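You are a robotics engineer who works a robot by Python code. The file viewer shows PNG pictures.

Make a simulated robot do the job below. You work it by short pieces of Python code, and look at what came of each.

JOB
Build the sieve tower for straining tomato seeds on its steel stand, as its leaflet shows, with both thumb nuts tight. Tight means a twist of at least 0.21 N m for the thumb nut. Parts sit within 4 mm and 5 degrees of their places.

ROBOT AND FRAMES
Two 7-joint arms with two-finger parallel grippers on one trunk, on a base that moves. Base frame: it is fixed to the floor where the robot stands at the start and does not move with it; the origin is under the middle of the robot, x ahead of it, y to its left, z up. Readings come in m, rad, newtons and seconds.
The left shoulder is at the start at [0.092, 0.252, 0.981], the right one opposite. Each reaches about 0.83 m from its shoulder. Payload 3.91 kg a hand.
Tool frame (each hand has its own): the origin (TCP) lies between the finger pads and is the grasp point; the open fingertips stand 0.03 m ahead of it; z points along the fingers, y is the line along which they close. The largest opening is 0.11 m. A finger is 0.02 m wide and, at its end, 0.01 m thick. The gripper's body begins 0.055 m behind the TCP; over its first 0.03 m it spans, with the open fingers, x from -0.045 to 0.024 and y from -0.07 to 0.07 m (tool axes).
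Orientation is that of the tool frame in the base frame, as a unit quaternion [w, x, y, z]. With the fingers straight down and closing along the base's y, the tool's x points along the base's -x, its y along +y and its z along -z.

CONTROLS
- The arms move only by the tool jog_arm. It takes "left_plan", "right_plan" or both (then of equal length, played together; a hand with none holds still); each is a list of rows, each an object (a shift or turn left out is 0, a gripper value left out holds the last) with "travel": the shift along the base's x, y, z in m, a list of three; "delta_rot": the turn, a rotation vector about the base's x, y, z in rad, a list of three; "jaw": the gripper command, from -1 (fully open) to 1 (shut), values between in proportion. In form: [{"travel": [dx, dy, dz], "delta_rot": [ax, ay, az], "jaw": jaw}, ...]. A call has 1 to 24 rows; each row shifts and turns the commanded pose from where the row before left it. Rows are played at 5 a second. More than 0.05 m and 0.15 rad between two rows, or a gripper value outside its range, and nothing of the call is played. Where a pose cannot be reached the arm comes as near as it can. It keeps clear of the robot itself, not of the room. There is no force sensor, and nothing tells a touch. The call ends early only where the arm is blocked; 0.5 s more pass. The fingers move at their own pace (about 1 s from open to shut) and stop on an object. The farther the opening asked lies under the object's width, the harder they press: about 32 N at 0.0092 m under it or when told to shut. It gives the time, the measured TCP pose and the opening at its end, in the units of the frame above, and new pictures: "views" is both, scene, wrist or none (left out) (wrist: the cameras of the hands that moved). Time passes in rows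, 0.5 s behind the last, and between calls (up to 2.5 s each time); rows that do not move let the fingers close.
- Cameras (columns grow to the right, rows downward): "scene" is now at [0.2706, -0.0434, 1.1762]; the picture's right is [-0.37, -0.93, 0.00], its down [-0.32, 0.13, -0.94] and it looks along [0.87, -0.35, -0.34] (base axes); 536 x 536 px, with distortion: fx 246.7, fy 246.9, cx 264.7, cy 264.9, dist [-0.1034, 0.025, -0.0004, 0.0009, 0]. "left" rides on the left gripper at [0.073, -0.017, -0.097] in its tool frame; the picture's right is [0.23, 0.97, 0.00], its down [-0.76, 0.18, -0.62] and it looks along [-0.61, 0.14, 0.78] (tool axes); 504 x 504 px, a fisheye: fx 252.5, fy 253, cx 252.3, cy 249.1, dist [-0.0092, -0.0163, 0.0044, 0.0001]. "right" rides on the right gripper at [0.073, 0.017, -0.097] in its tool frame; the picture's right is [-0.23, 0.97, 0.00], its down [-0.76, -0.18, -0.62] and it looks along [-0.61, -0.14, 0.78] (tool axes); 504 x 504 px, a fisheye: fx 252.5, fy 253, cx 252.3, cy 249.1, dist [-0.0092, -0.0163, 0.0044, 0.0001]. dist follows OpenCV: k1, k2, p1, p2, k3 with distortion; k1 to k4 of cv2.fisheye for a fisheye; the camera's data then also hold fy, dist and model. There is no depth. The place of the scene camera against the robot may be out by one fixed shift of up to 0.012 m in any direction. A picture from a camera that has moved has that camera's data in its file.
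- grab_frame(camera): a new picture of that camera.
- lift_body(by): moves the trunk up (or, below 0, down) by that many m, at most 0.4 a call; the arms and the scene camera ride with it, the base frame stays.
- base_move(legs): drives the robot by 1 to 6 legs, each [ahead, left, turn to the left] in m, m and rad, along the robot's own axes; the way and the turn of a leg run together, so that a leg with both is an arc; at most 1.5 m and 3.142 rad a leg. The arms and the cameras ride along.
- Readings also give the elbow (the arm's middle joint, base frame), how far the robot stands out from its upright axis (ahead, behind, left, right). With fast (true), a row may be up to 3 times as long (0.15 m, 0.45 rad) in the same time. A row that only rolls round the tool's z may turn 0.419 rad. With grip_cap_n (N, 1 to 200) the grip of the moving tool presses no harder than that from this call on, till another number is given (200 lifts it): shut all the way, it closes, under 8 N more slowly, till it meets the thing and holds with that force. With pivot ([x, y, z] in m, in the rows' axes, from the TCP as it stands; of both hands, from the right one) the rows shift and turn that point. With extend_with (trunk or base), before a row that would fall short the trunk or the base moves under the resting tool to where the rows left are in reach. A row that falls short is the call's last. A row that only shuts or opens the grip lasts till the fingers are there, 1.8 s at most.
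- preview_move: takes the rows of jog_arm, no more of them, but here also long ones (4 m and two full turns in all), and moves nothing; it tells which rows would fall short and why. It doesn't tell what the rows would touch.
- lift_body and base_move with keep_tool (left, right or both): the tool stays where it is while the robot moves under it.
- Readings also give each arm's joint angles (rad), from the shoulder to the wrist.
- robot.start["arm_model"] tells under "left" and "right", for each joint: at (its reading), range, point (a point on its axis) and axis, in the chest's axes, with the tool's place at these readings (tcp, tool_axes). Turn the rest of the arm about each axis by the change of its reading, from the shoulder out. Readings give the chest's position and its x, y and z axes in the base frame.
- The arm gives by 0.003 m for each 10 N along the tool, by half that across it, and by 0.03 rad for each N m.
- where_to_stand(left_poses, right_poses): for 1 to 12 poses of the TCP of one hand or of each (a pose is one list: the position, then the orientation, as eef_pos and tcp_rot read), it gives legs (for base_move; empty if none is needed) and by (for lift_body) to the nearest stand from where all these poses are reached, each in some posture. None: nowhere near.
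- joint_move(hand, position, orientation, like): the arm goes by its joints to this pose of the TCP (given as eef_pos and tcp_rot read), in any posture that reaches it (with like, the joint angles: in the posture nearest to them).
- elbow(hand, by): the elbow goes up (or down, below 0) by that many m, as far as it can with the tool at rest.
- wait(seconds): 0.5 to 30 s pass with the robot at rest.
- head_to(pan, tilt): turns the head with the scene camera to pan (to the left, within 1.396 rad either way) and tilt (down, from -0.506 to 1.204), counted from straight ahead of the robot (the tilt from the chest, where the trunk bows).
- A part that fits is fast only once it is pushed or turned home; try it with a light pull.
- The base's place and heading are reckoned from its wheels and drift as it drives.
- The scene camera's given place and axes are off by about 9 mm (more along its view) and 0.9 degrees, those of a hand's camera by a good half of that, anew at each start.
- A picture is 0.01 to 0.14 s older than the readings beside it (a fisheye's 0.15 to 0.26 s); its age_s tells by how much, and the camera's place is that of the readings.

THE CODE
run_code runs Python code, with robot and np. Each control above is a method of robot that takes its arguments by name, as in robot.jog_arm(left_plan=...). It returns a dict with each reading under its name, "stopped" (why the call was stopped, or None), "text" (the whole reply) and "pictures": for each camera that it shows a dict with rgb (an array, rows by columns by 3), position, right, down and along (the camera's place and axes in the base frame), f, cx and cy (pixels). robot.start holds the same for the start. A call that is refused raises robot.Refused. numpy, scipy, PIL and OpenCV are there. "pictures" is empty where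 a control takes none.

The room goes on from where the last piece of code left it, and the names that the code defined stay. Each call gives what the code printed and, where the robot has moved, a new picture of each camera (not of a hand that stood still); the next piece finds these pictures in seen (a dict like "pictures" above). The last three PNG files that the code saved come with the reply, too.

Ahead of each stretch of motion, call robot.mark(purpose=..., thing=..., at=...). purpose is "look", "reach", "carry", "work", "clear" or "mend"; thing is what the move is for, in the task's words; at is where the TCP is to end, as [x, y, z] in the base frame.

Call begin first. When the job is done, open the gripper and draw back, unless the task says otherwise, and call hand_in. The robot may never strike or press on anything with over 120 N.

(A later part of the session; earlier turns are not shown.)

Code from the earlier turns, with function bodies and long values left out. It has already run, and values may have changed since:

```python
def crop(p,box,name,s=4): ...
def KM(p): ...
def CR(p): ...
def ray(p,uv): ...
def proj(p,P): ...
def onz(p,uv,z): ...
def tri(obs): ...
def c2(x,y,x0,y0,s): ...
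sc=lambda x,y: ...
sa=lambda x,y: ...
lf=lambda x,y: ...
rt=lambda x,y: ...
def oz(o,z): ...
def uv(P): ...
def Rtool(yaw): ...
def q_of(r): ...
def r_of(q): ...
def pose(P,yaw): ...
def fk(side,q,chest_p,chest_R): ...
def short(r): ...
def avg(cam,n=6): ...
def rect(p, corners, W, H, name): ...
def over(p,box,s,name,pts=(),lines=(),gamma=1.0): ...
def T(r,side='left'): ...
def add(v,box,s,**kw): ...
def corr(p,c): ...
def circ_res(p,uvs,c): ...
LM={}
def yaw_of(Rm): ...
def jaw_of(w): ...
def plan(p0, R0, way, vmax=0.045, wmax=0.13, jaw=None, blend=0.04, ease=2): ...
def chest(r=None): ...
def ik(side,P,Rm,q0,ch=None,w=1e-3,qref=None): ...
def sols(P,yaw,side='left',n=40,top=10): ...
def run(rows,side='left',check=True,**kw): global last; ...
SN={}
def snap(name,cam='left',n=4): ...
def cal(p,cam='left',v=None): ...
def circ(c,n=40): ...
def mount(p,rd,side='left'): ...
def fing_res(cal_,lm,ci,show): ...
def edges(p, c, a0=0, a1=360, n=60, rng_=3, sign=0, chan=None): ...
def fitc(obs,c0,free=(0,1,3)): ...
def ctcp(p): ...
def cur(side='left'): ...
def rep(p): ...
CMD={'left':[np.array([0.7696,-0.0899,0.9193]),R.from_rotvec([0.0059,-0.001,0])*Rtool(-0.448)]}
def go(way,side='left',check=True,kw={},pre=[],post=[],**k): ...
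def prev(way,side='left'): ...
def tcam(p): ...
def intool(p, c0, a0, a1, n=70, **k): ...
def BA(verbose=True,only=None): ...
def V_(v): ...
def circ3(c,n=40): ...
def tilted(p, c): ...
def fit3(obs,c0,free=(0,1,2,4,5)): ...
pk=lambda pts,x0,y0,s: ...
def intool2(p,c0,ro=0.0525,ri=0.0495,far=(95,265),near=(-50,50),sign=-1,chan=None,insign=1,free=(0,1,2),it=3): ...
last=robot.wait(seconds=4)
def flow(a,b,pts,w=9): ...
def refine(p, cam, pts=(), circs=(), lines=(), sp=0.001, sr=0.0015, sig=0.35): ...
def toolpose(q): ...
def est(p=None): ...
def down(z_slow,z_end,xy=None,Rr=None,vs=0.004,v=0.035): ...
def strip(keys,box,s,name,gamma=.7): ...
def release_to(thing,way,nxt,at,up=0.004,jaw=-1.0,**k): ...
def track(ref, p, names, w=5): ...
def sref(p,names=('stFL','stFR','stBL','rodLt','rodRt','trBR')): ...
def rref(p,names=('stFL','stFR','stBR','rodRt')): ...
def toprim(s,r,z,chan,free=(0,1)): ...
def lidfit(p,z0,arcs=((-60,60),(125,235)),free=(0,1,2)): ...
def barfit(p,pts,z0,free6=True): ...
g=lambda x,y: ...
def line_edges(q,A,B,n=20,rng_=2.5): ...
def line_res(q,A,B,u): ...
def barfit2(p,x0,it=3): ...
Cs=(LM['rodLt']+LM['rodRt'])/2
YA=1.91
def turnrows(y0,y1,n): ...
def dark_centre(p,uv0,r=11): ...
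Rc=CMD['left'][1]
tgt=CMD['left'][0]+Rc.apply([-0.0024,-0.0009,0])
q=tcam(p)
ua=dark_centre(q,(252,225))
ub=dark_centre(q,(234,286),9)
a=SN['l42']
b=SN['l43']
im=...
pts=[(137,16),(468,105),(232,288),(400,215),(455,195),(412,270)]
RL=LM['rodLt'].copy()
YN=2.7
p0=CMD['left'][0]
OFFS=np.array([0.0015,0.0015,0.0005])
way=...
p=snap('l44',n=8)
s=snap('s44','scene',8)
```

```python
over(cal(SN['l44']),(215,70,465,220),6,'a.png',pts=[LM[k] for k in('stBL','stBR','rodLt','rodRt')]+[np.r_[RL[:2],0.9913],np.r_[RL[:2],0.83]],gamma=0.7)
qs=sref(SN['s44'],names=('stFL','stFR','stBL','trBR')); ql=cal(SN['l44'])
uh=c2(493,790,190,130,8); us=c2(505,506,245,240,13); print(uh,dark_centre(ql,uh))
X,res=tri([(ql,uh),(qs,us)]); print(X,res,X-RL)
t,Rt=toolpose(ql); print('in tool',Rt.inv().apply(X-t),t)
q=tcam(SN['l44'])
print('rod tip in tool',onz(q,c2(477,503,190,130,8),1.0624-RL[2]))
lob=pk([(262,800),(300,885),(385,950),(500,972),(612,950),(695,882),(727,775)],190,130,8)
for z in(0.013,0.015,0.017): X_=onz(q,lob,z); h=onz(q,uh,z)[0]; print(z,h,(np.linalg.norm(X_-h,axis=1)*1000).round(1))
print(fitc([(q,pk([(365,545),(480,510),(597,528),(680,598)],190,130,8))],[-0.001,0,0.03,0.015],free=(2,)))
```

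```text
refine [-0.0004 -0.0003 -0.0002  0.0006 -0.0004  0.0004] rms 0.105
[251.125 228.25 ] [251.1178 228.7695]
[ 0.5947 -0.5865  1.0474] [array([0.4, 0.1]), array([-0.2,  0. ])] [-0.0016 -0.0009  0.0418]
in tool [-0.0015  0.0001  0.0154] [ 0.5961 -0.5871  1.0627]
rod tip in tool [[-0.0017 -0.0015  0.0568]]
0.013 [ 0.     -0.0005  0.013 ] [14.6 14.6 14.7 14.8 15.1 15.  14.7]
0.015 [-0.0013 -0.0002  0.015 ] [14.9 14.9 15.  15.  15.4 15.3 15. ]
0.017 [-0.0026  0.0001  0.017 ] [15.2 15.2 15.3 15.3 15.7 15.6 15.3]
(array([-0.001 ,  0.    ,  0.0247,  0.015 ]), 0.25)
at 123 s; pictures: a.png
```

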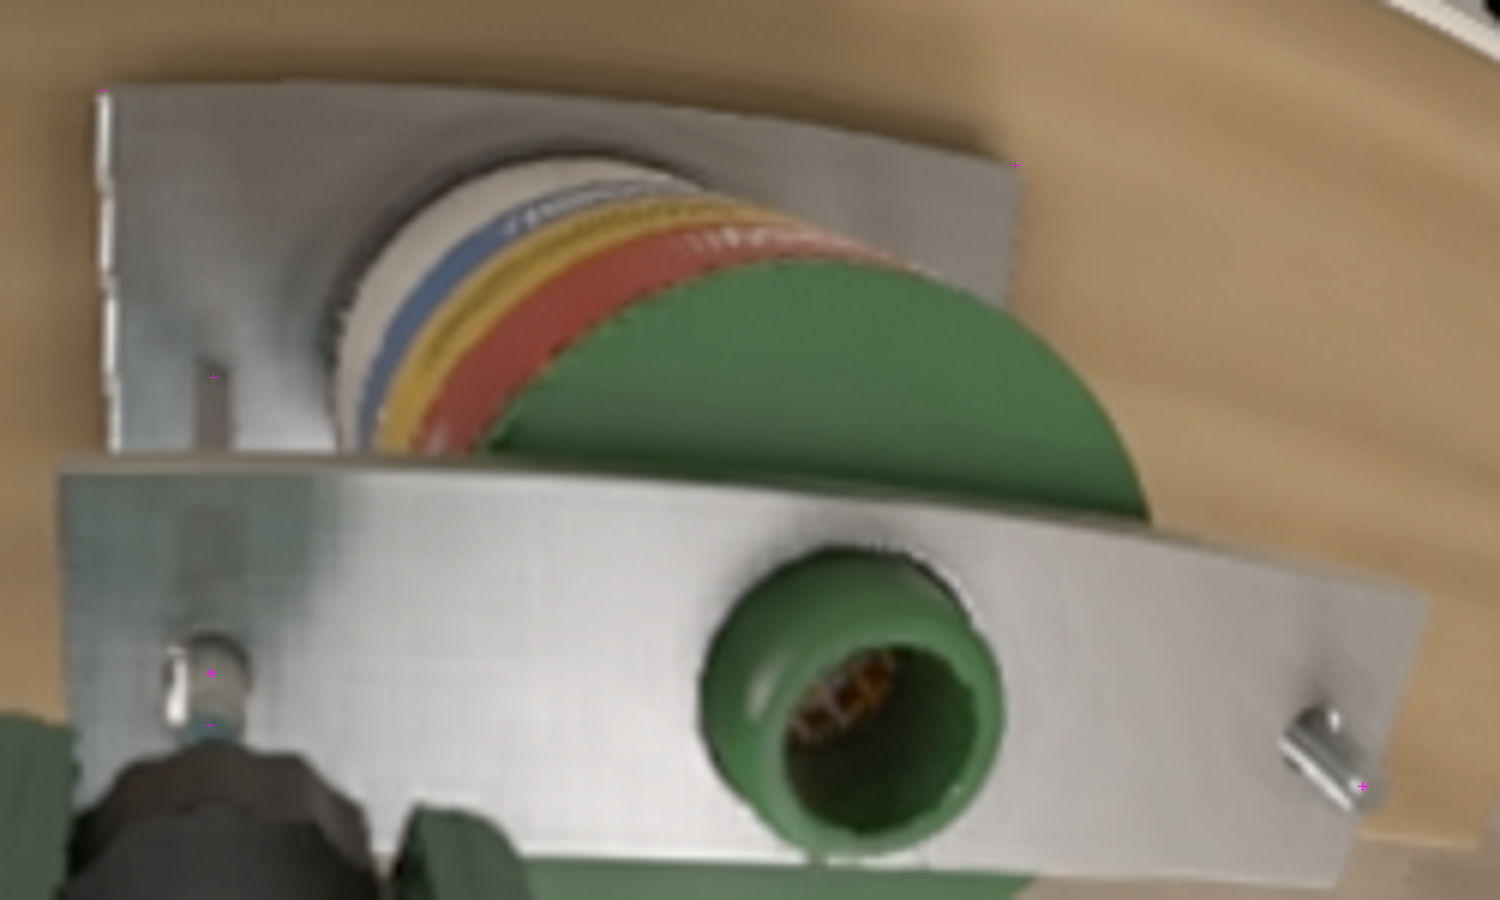

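```python
xy=CMD['left'][0][:2]+[0.0013,0.001]
down(1.045,1.0365,xy,vs=0.003,v=0.01); run([{}])
p=snap('l45',n=8); est(p); rep(p); s=snap('s45','scene',8)
print(dark_centre(p,uh))
over(cal(p),(190,130,330,290),6,'a.png',pts=[RL],gamma=0.6)
over(cal(s,'scene'),(245,250,325,335),12,'b.png',pts=[RL],gamma=0.6)
```

```text
t 124.8 p [ 0.5957 -0.5854  1.0358] yaw 2.696 tilt [-0.002   0.0004] w 0.0289 q [2.609, 0.337, -1.684, 1.758, -1.108, 1.539, 1.473] chest [0.2438, -0.4218, 1.0841]
t 125.0 p [ 0.5956 -0.5856  1.0356] yaw 2.696 tilt [-0.0024 -0.0015] w 0.0289 q [2.609, 0.335, -1.684, 1.759, -1.108, 1.539, 1.473] chest [0.2438, -0.422, 1.0841]
est [ 0.5958 -0.5858  1.0363] est-cmd [-0.0003  0.0004 -0.0002]
cam tcp [ 0.5964 -0.5859  1.037 ] yaw 2.6976 tilt [-0.0047 -0.0008] | reading-cam [-0.0008  0.0003 -0.0014] [ 0.0024 -0.0007 -0.0018]
[251.1376 228.54  ]
at 125 s; pictures: scene, left, a.png, b.png
```

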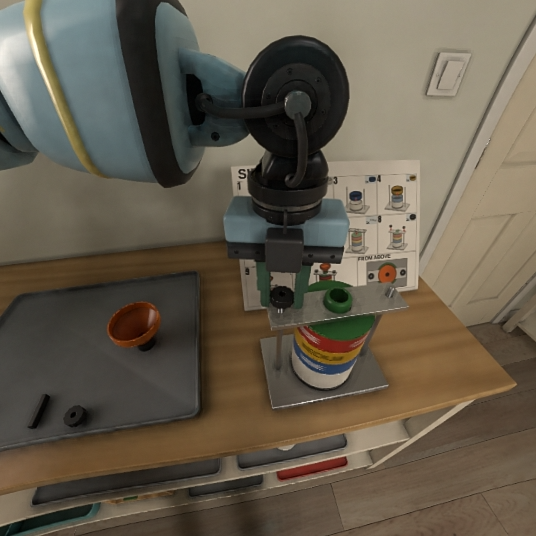

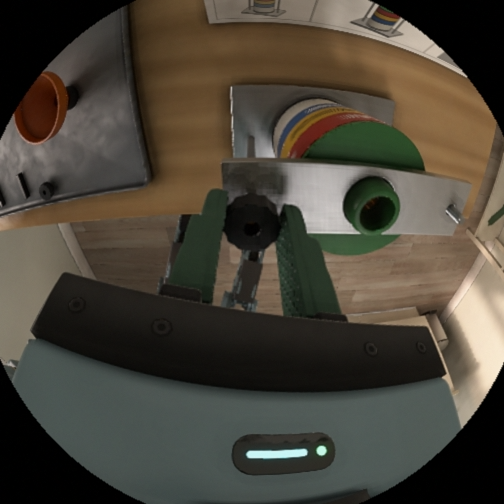

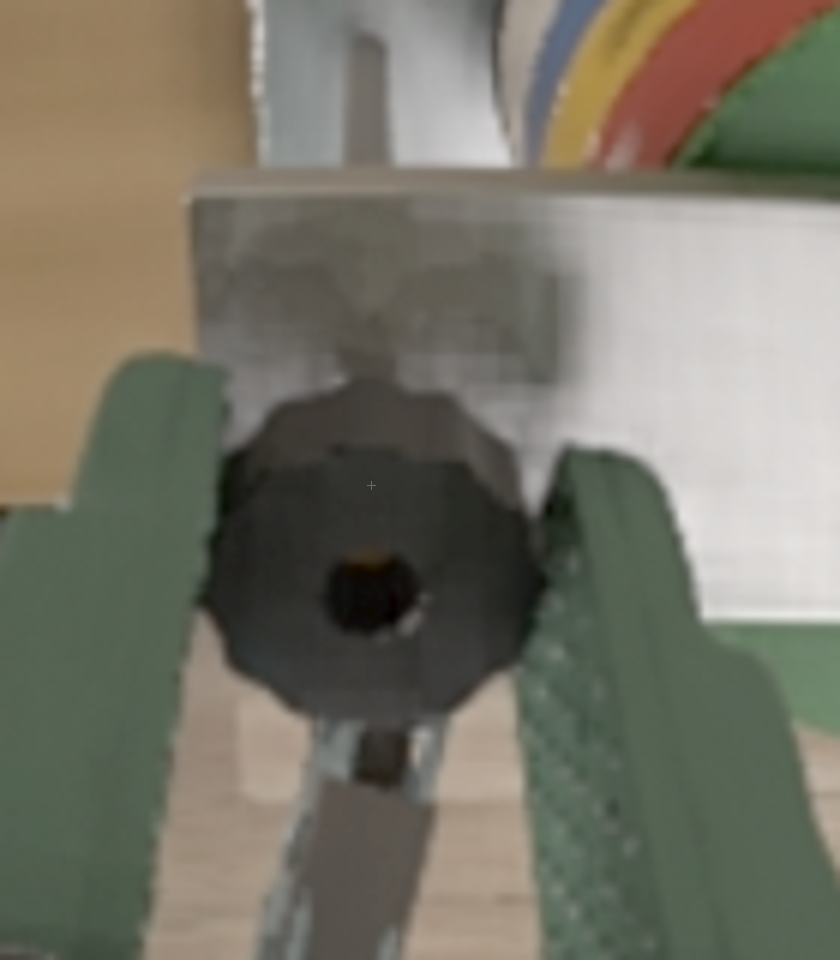

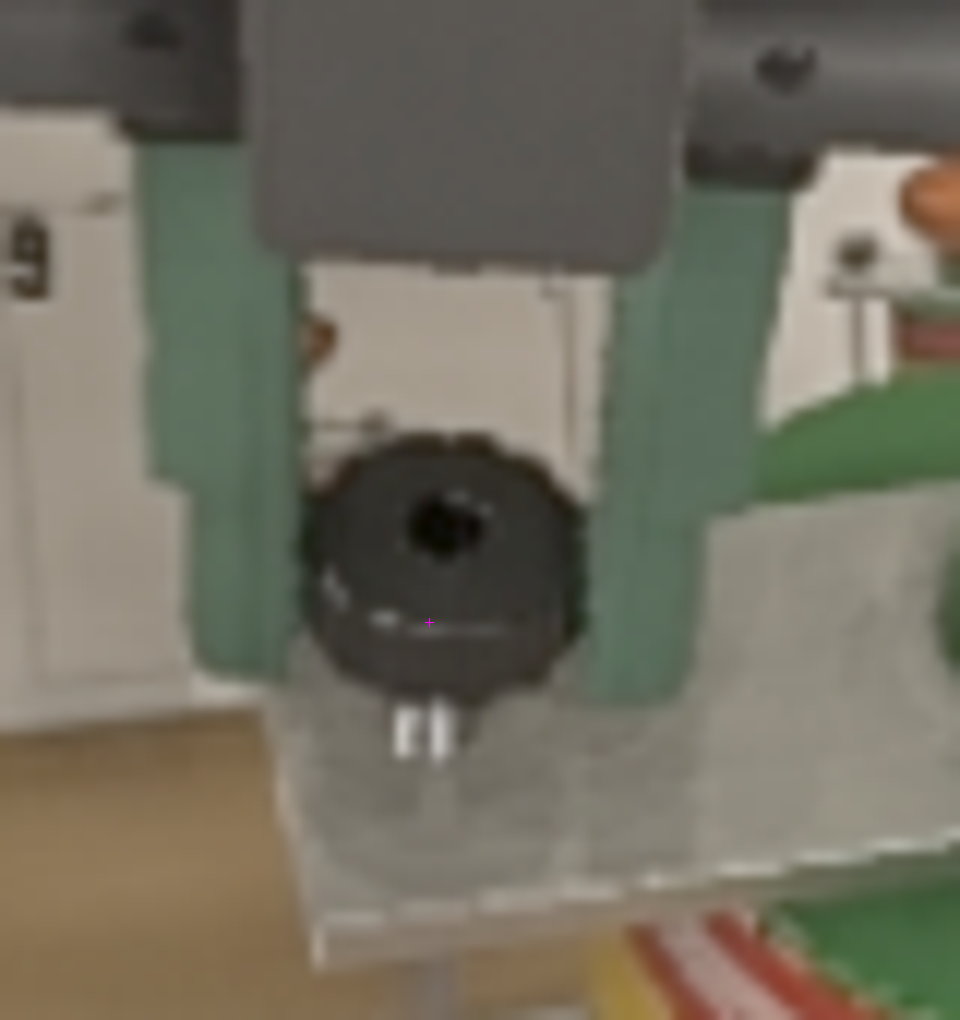

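```python
def zest(p): return np.mean([last['left_eef_pos'][2],fk('left',last['left_joint angles'],*chest())[0][2],ctcp(p)[0][2]])
def neck(p,z0):
    # lid's neck hole in the tool frame: a fixed gauge for the hand's height
    t,Rt=toolpose(cal(p)); c=np.r_[Rt.inv().apply(np.r_[Cs[:2],1.006]-t),0.0122]; q=tcam(p)
    return c
go([(CMD['left'][0]+[0,0,-0.004],CMD['left'][1])],vmax=0.002,post=[{}])
p=snap('l46',n=8); est(p); print(dark_centre(p,uh))
print(flow(SN['l45'],SN['l46'],[(471,184),(222,163),(372,205),(454,213)],w=7))
cq=cal(SN['l45']); X=onz(cq,[(471,184),(222,163)],0.9913); print(proj(cq,X+[0,0,0.004])-proj(cq,X))
```

```text
t 126.3 p [ 0.5959 -0.5842  1.0327] yaw 2.696 tilt [-0.0024 -0.0015] w 0.0289 q [2.604, 0.34, -1.688, 1.766, -1.115, 1.532, 1.477] chest [0.2438, -0.4219, 1.0841]
est [ 0.5964 -0.5848  1.0327] est-cmd [0.0002 0.0014 0.0002]
[251.0259 228.5709]
[[-2.4800000190734863, 0.5600000023841858], [1.2100000381469727, 1.5], [2.7899999618530273, 2.7200000286102295], [2.5299999713897705, 2.049999952316284]]
[[ 2.9612  2.361 ]
 [-0.7224  2.341 ]]
at 126 s; pictures: scene, left
```

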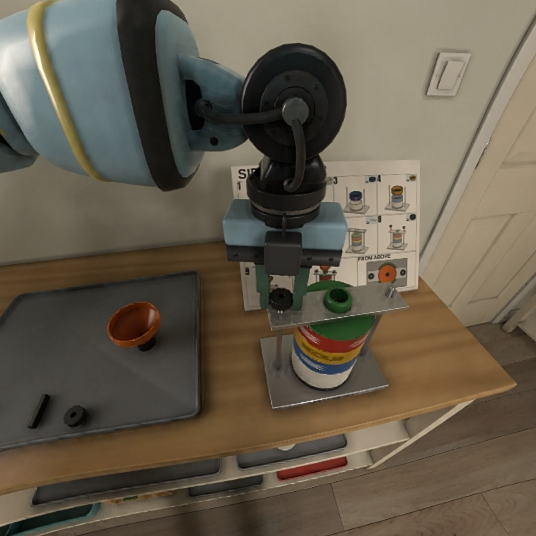

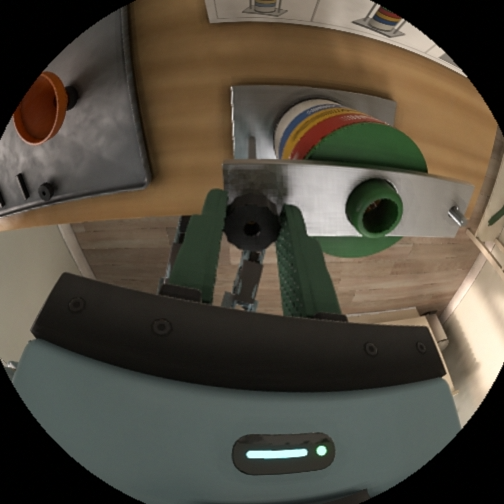

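```python
go([(CMD['left'][0]+[0,0,-0.004],CMD['left'][1])],vmax=0.002,post=[{}])
p=snap('l47',n=8); est(p); print(dark_centre(p,uh)); s=snap('s47','scene',8)
print(flow(SN['l46'],SN['l47'],[(375,208),(456,215)],w=9))
strip(['s45','s47'],(258,275,308,335),14,'a.png',.6)
strip(['l46','l47'],(200,150,410,270),3.7,'b.png',.6)
```

```text
t 127.6 p [ 0.597  -0.5861  1.028 ] yaw 2.696 tilt [-0.0015  0.0024] w 0.0289 q [2.599, 0.34, -1.691, 1.768, -1.121, 1.527, 1.477] chest [0.2435, -0.422, 1.0841]
est [ 0.5963 -0.5856  1.0287] est-cmd [0.0002 0.0005 0.0002]
[251.2478 229.1818]
[[1.9500000476837158, 3.450000047683716], [2.390000104904175, 2.950000047683716]]
at 128 s; pictures: scene, left, a.png, b.png
```

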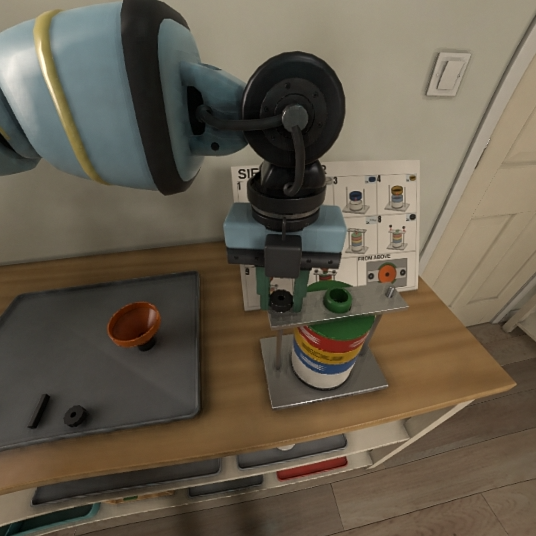

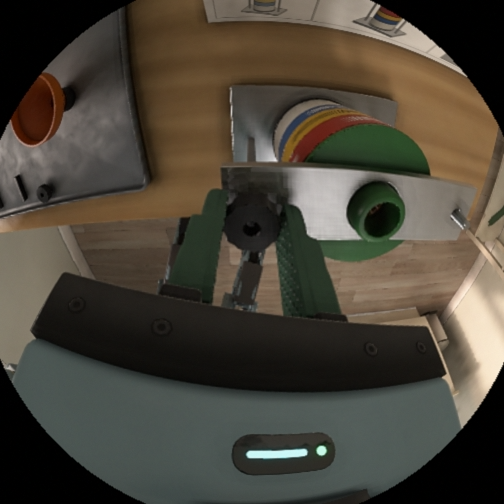

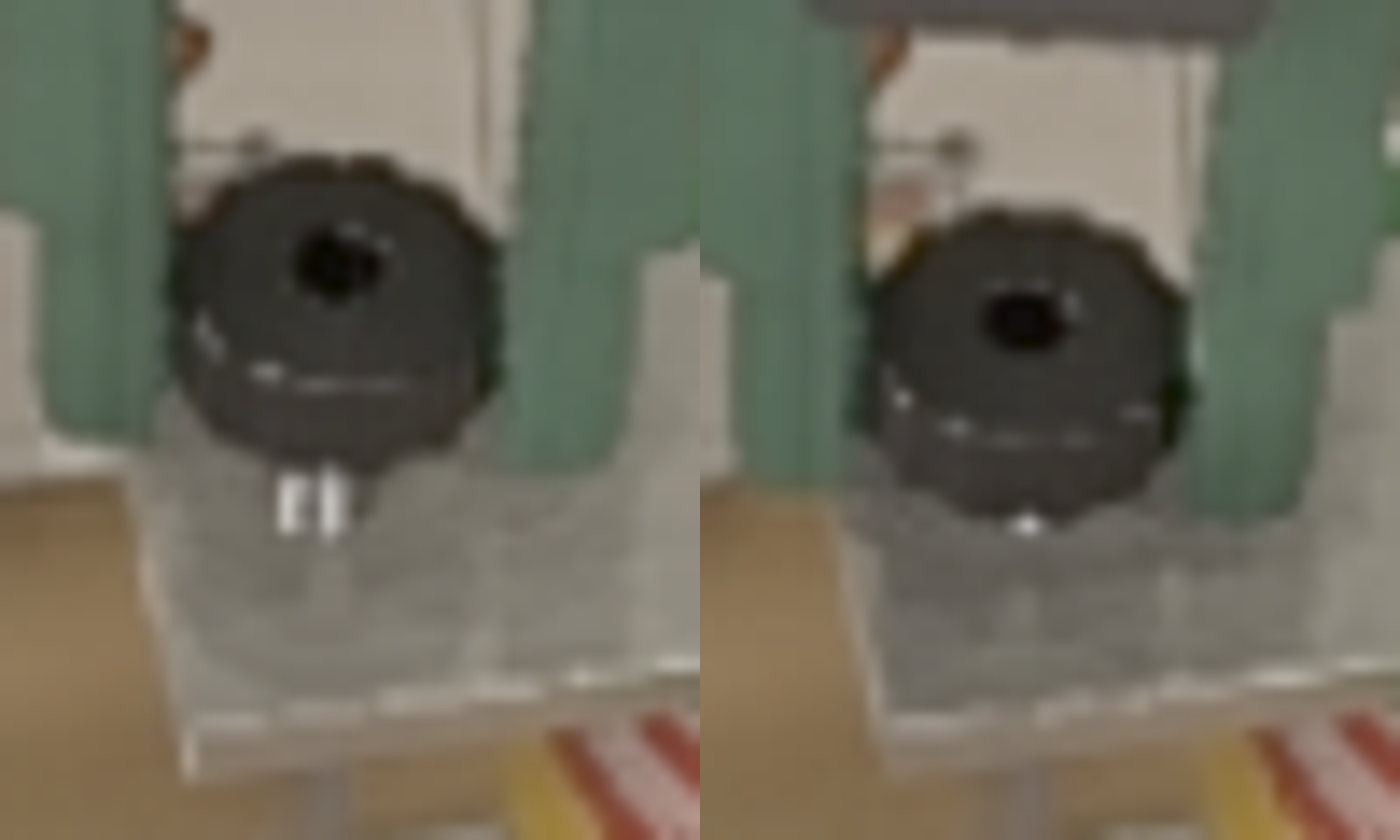

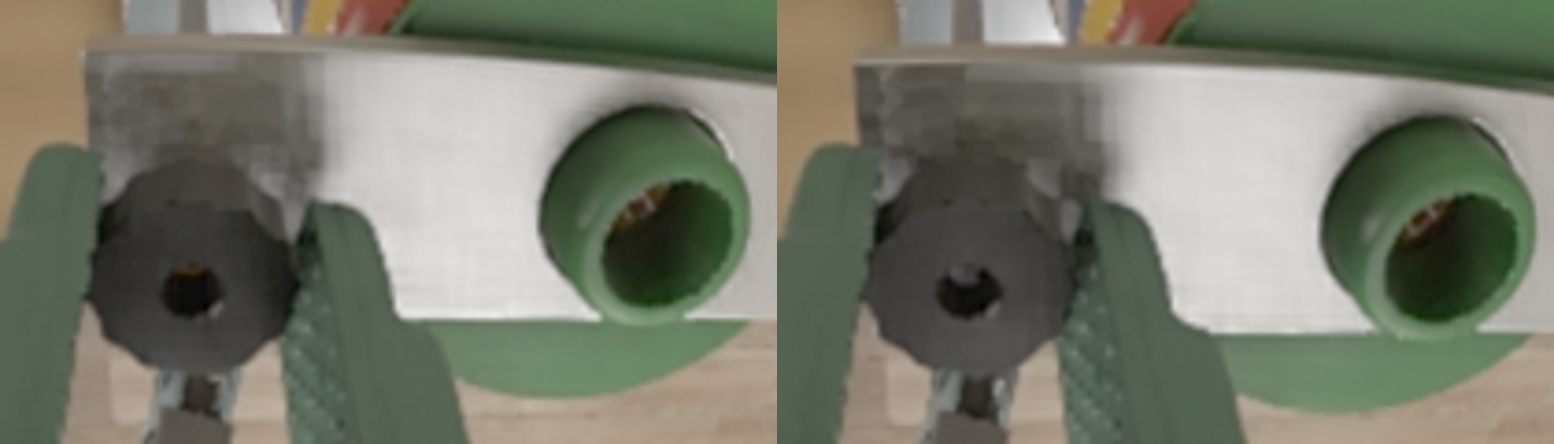

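```python
go([(CMD['left'][0]+[0,0,-0.003],CMD['left'][1])],vmax=0.002,post=[{}])
p=snap('l48',n=8); est(p); s=snap('s48','scene',8)
print(flow(SN['l47'],SN['l48'],[(377,211),(458,218),(252,248)],w=9))
strip(['s47','s48'],(258,275,308,335),14,'a.png',.6)
strip(['l47','l48'],(200,150,410,270),3.7,'b.png',.6)
```

```text
t 128.7 p [ 0.5969 -0.5865  1.0286] yaw 2.696 tilt [-0.002   0.0004] w 0.0289 q [2.597, 0.34, -1.691, 1.772, -1.124, 1.524, 1.478] chest [0.2436, -0.4212, 1.0844]
est [ 0.5964 -0.5852  1.0284] est-cmd [0.0003 0.001  0.0029]
[[0.6899999976158142, 0.5], [0.8199999928474426, 0.44999998807907104], [0.019999999552965164, -0.5199999809265137]]
at 129 s; pictures: scene, a.png, b.png
```

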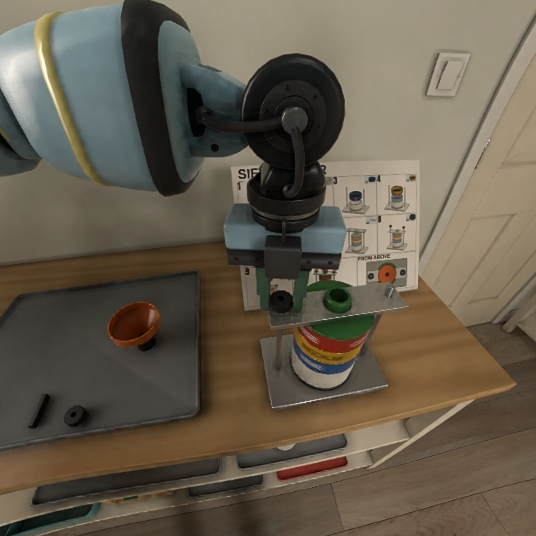

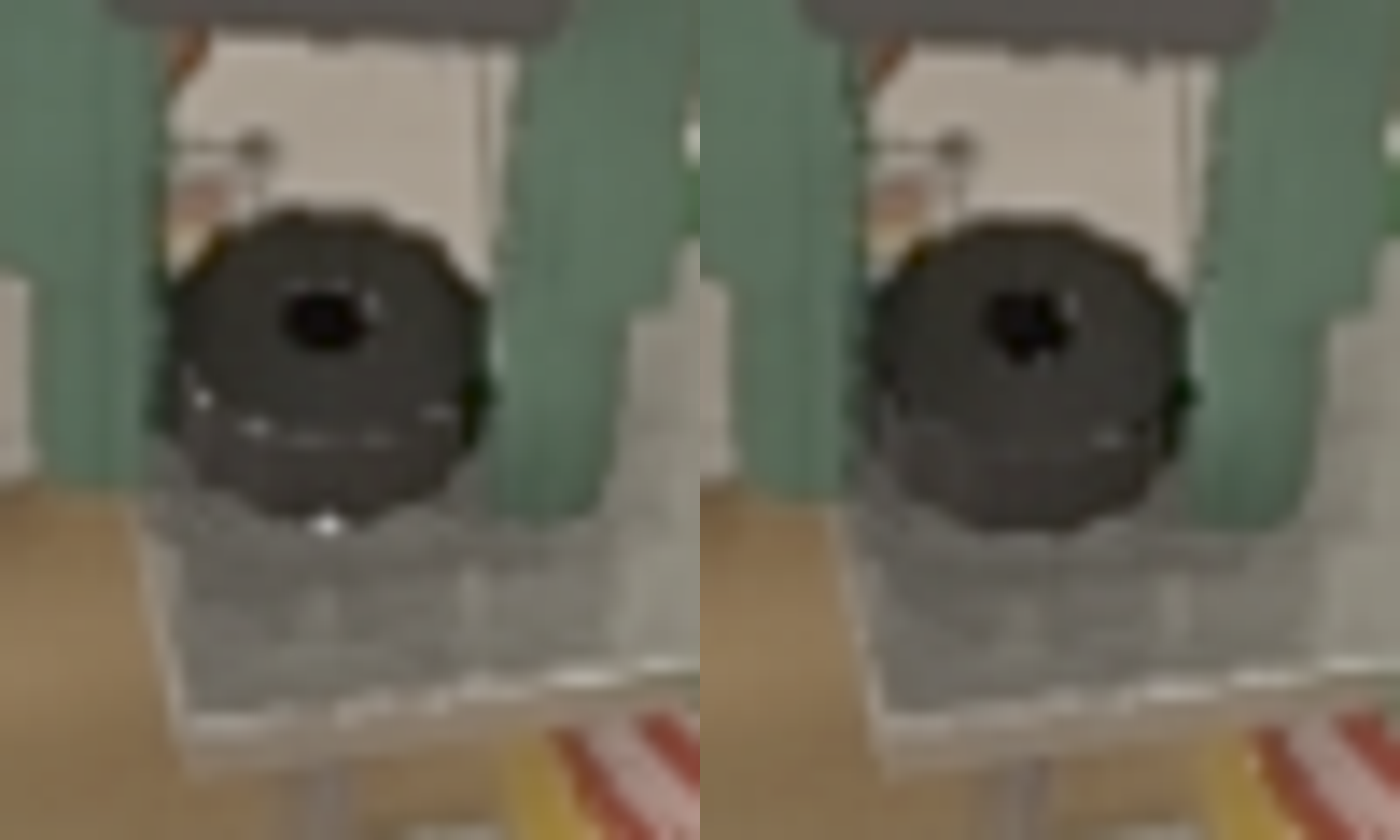

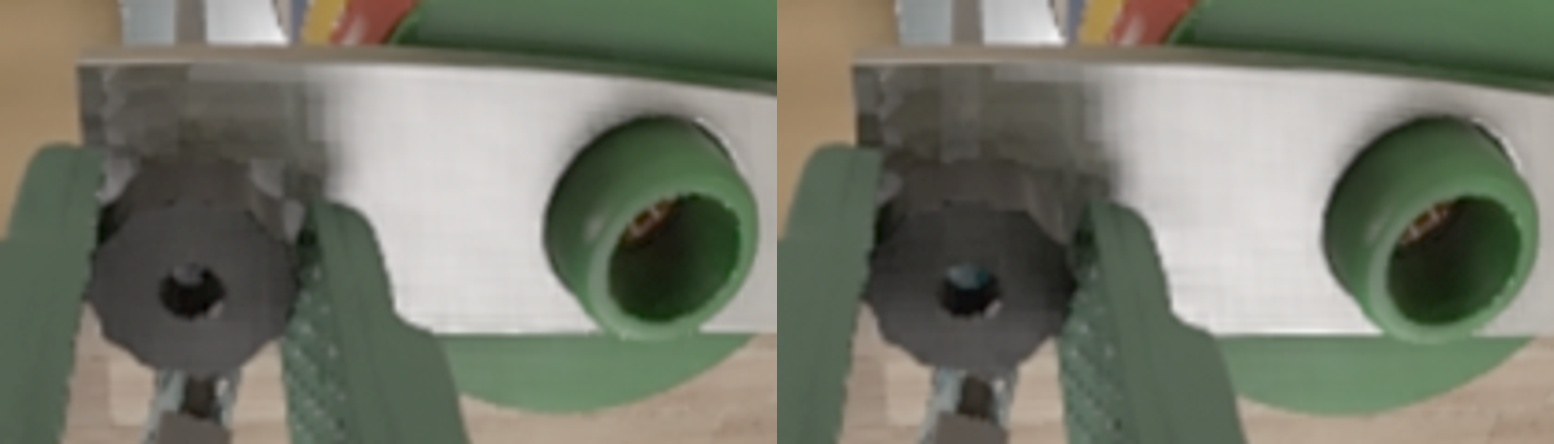

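```python
def cyaw(): return CY[0]
CY=[YN]
def turn_rows(dy,ecc=(0,0),dz=0.0,step=0.33,ease=1):
    p0=CMD['left'][0]; y0=CY[0]; e=np.r_[ecc,0]; piv=p0+Rtool(y0).apply(e)
    n=1
    while True:
        w=np.array([min(1,(i+1)/(ease+1),(n-i)/(ease+1)) for i in range(n)])
        if w.sum()*step>=abs(dy): break
        n+=1
    f=np.r_[0,np.cumsum(w)]/w.sum(); P=[piv-Rtool(y0+dy*a).apply(e)+[0,0,dz*a] for a in f]
    rows=[{'travel':(P[i+1]-P[i]).tolist(),'delta_rot':[0,0,float(dy*(f[i+1]-f[i]))]} for i in range(n)]
    return rows,P[-1],y0+dy
def turn(dy,ecc=(0,0),dz=0.0,pre=[],post=[{}],step=0.33,**kw):
    rows,P,y=turn_rows(dy,ecc,dz,step)
    t_=robot.preview_move(left_plan=rows)['text']; assert 'every row' in t_,t_
    r=run(pre+rows+post,check=False,fast=True,**kw); CMD['left']=[P,Rtool(y)]; CY[0]=y
    ya=yaw_of(r_of(r['left_tcp_rot']).as_matrix()); print('yaw cmd %.4f lag %.4f'%(y,(ya-y+np.pi)%(2*np.pi)-np.pi)); return r
robot.mark(purpose='work',thing='first thumb nut',at=[*RL[:2],1.026])
turn(-2.1,ecc=(-0.0014,0),step=0.28,grip_cap_n=12)
p=snap('l49',n=8); est(p); rep(p); s=snap('s49','scene',8)
strip(['l48','l49'],(200,170,310,270),7,'b.png',.6)
strip(['s48','s49'],(250,275,320,335),10,'a.png',.6)
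```

```text
t 131.1 p [ 0.5948 -0.5859  1.0283] yaw 0.599 tilt [-0.0019 -0.0006] w 0.0289 q [2.402, 0.339, -1.47, 1.777, -1.269, 1.702, -0.543] chest [0.2449, -0.4213, 1.0849]
yaw cmd 0.6000 lag -0.0008
est [ 0.5956 -0.5852  1.0279] est-cmd [0.0019 0.0011 0.0024]
cam tcp [ 0.5956 -0.585   1.0285] yaw 0.5985 tilt [-0.0013  0.0004] | reading-cam [-0.0008 -0.0009 -0.0002] [-0.0006 -0.001   0.0007]
at 131 s; pictures: scene, left, b.png, a.png
```

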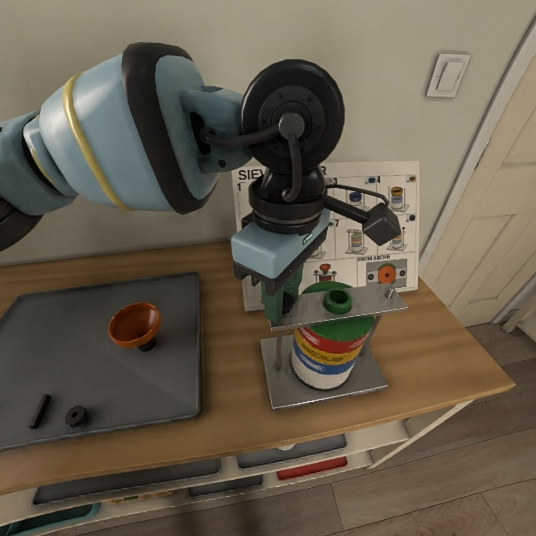

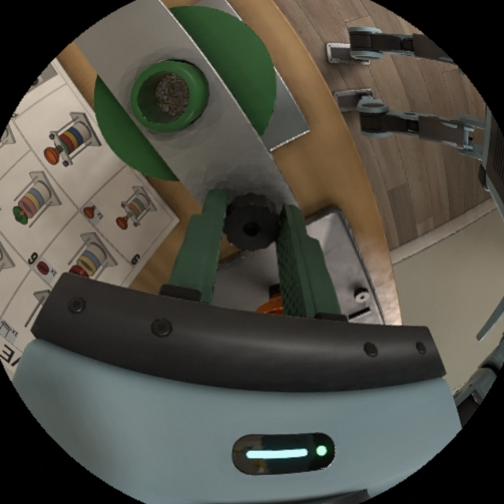

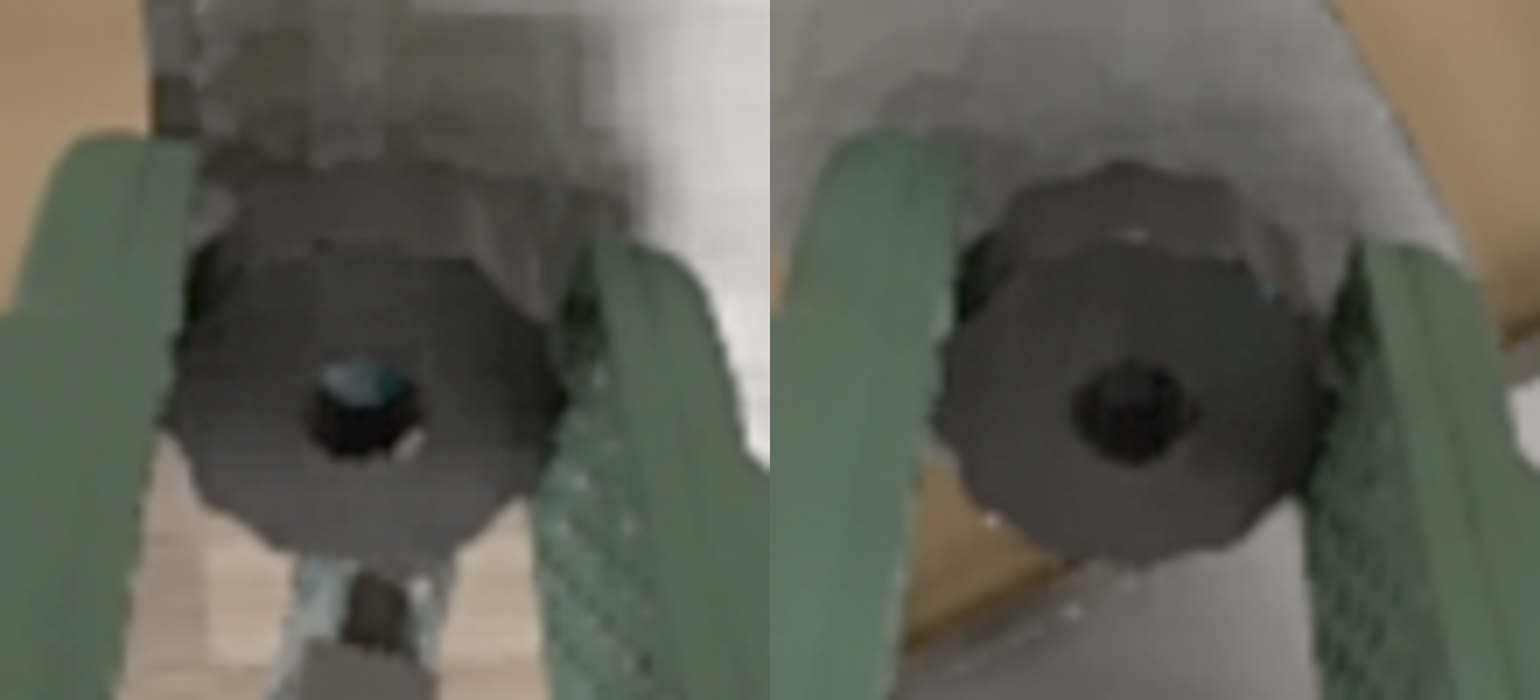

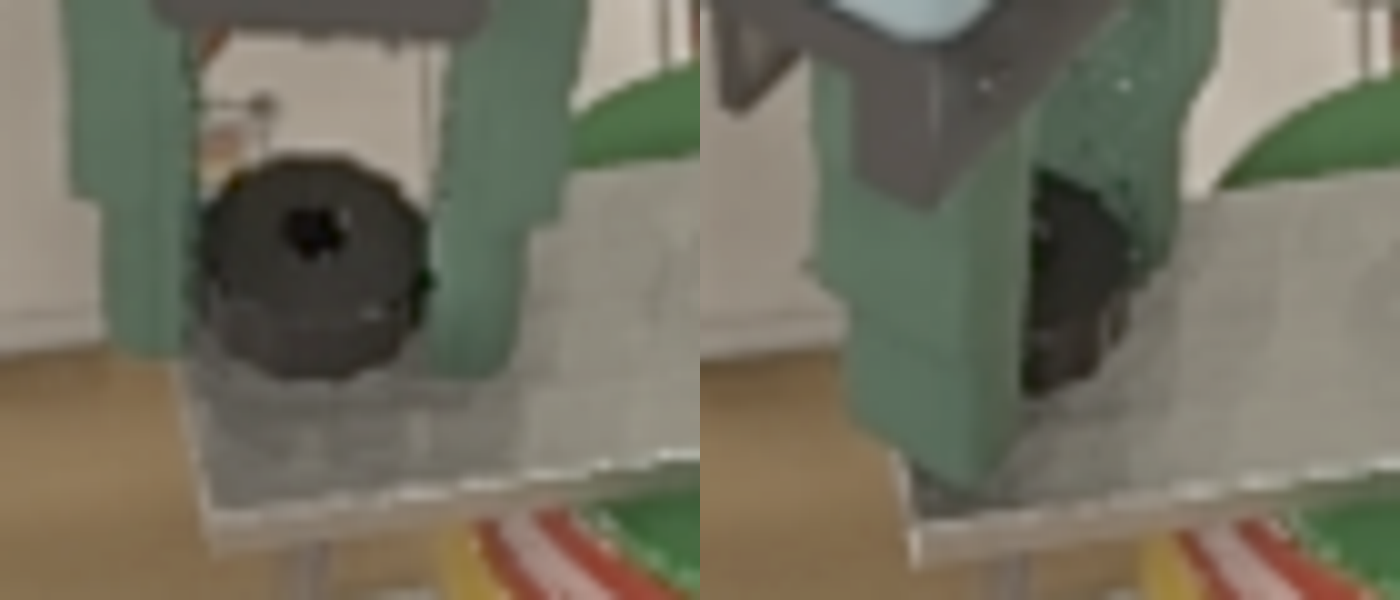

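```python
turn(-2.1,ecc=(-0.0014,0),step=0.33)
p=snap('l50',n=8); est(p); rep(p); s=snap('s50','scene',8); print(last['text'])
strip(['l49','l50'],(200,170,310,270),7,'b.png',.6)
strip(['s48','s50'],(250,275,320,335),10,'a.png',.6)
```

```text
t 133.1 p [ 0.5949 -0.5843  1.0286] yaw -1.501 tilt [-0.0057 -0.0002] w 0.0289 q [2.368, 0.339, -1.412, 1.782, -1.295, 1.747, -2.628] chest [0.2457, -0.4223, 1.0816]
yaw cmd -1.5000 lag -0.0015
est [ 0.596  -0.584   1.0277] est-cmd [0.0012 0.0001 0.0022]
cam tcp [ 0.5964 -0.5838  1.0275] yaw -1.5013 tilt [-0.0036 -0.0039] | reading-cam [-0.0015 -0.0005  0.0011] [-0.0021  0.0037 -0.0002]
t: 133.1
left_eef_pos: [0.5949, -0.5843, 1.0286]
left_tcp_rot: [0.002, 0.682, 0.731, -0.002]
left_grip_width: 0.0289
left_joint angles: [2.368, 0.339, -1.412, 1.782, -1.295, 1.747, -2.628]
left_elbow: [0.7002, -0.3012, 1.154]
right_eef_pos: [0.2519, -0.8716, 1.2282]
right_tcp_rot: [0.0, 0.261, 0.965, 0.001]
right_grip_width: 0.11
right_joint angles: [0.846, 2.243, 0.4, 1.864, 2.475, -1.941, 0.513]
right_elbow: [-0.0228, -0.8521, 1.2854]
left joints allow a turn about the tool's z of: [0.349, -5.934]
trunk travel left (down, up): [-0.337, 0.178]
robot x, y, heading: [0.1967, -0.3946, -0.523]
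stands out: [0.503, 0.31, 0.394, 0.586]
chest position: [0.2457, -0.4223, 1.0816]
chest axes: [[0.7351, -0.4278, -0.526], [0.5031, 0.8642, 0.0002], [0.4545, -0.2647, 0.8505]]
head pan, tilt: [0.171, 0.705]
at 133 s; pictures: scene, left, b.png, a.png
```

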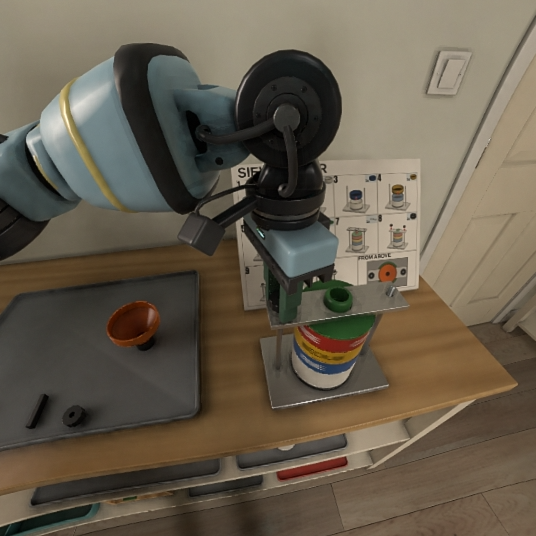

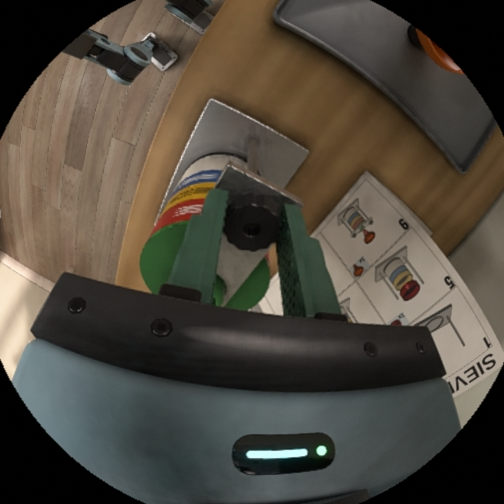

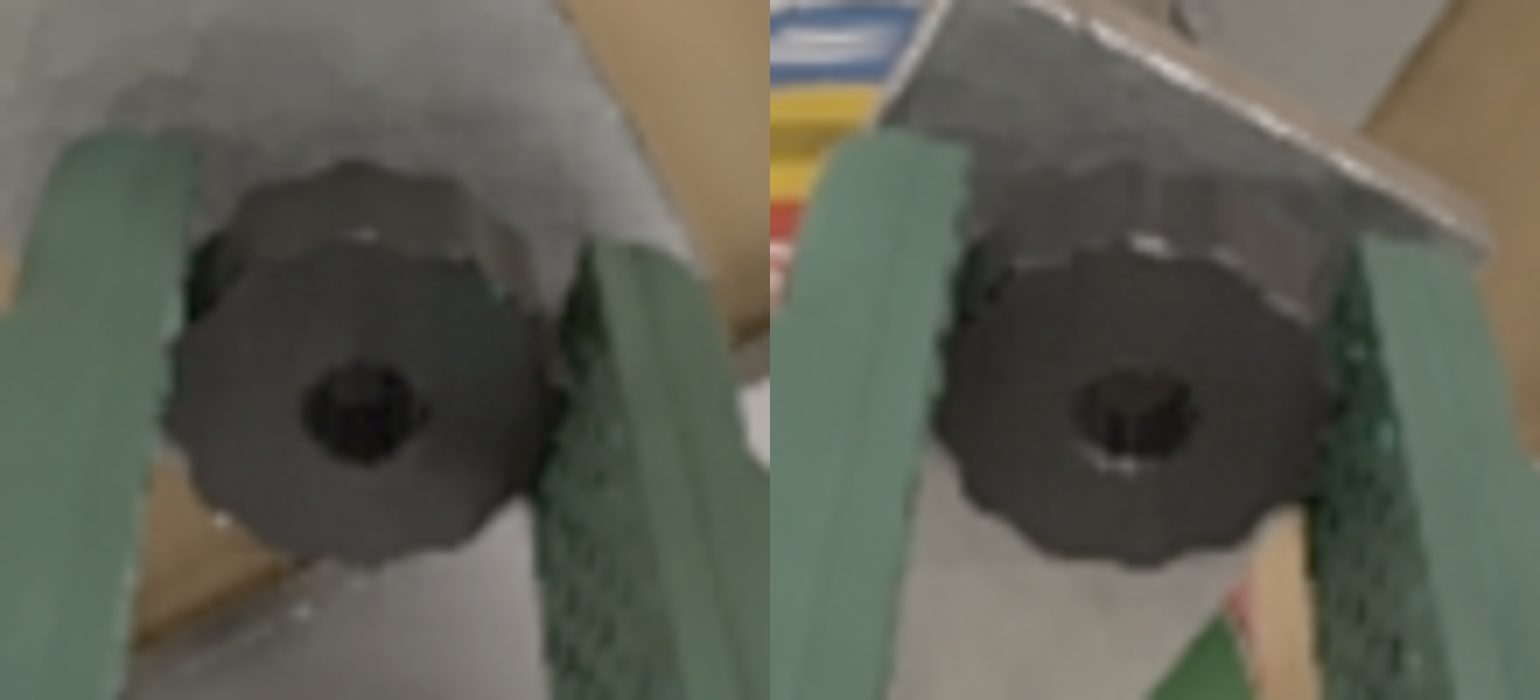

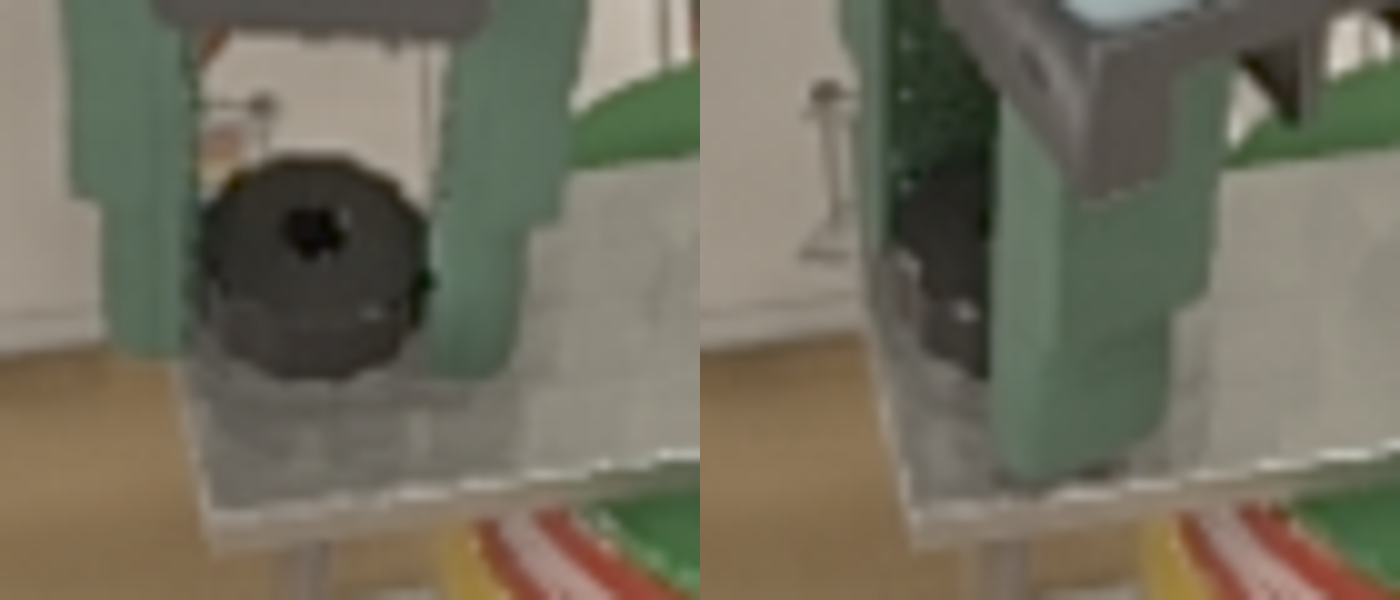

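```python
def rewind(y1,P,w=0.042,step=0.4,up=0.0):
    run([{'jaw':jaw_of(w),'travel':[0,0,up]},{}],check=False); CMD['left'][0]=CMD['left'][0]+[0,0,up]
    rows,_,y=turn_rows(y1-CY[0],step=step); d=(np.array(P)-CMD['left'][0])/len(rows)
    for r_ in rows: r_['travel']=d.tolist()
    t_=robot.preview_move(left_plan=rows)['text']; assert 'every row' in t_,t_
    run(rows+[{}],check=False,fast=True); CMD['left']=[np.array(P,float),Rtool(y)]; CY[0]=y
rewind(3.9,[0.5951,-0.5858,1.0265],up=0.0015)
p=snap('l51',n=8); est(p); rep(p); s=snap('s51','scene',8); print(last['text'].split('\n')[11])
over(cal(p),(100,60,400,300),5,'a.png',pts=[LM[k] for k in('stBL','stBR','stFL','stFR','rodLt','rodRt')],gamma=0.6)
strip(['s48','s51'],(250,275,320,335),10,'b.png',.6)
```

```text
t 133.8 p [ 0.5953 -0.5814  1.0272] yaw -1.501 tilt [-0.0057 -0.0002] w 0.0422 q [2.37, 0.344, -1.41, 1.785, -1.292, 1.749, -2.628] chest [0.2455, -0.4222, 1.0816]
t 137.1 p [ 0.5955 -0.5841  1.0275] yaw -2.377 tilt [-0.0019 -0.0007] w 0.0422 q [2.733, 0.316, -1.854, 1.78, -1.014, 1.398, 2.623] chest [0.2437, -0.4229, 1.0839]
est [ 0.596  -0.5846  1.0277] est-cmd [0.0009 0.0012 0.0012]
cam tcp [ 0.5966 -0.5846  1.0286] yaw -2.3766 tilt [-0.0031 -0.0032] | reading-cam [-0.0011  0.0005 -0.0011] [ 0.0012  0.0024 -0.0006]
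left joints allow a turn about the tool's z of: [5.76, -0.524]
at 137 s; pictures: scene, left, a.png, b.png
```

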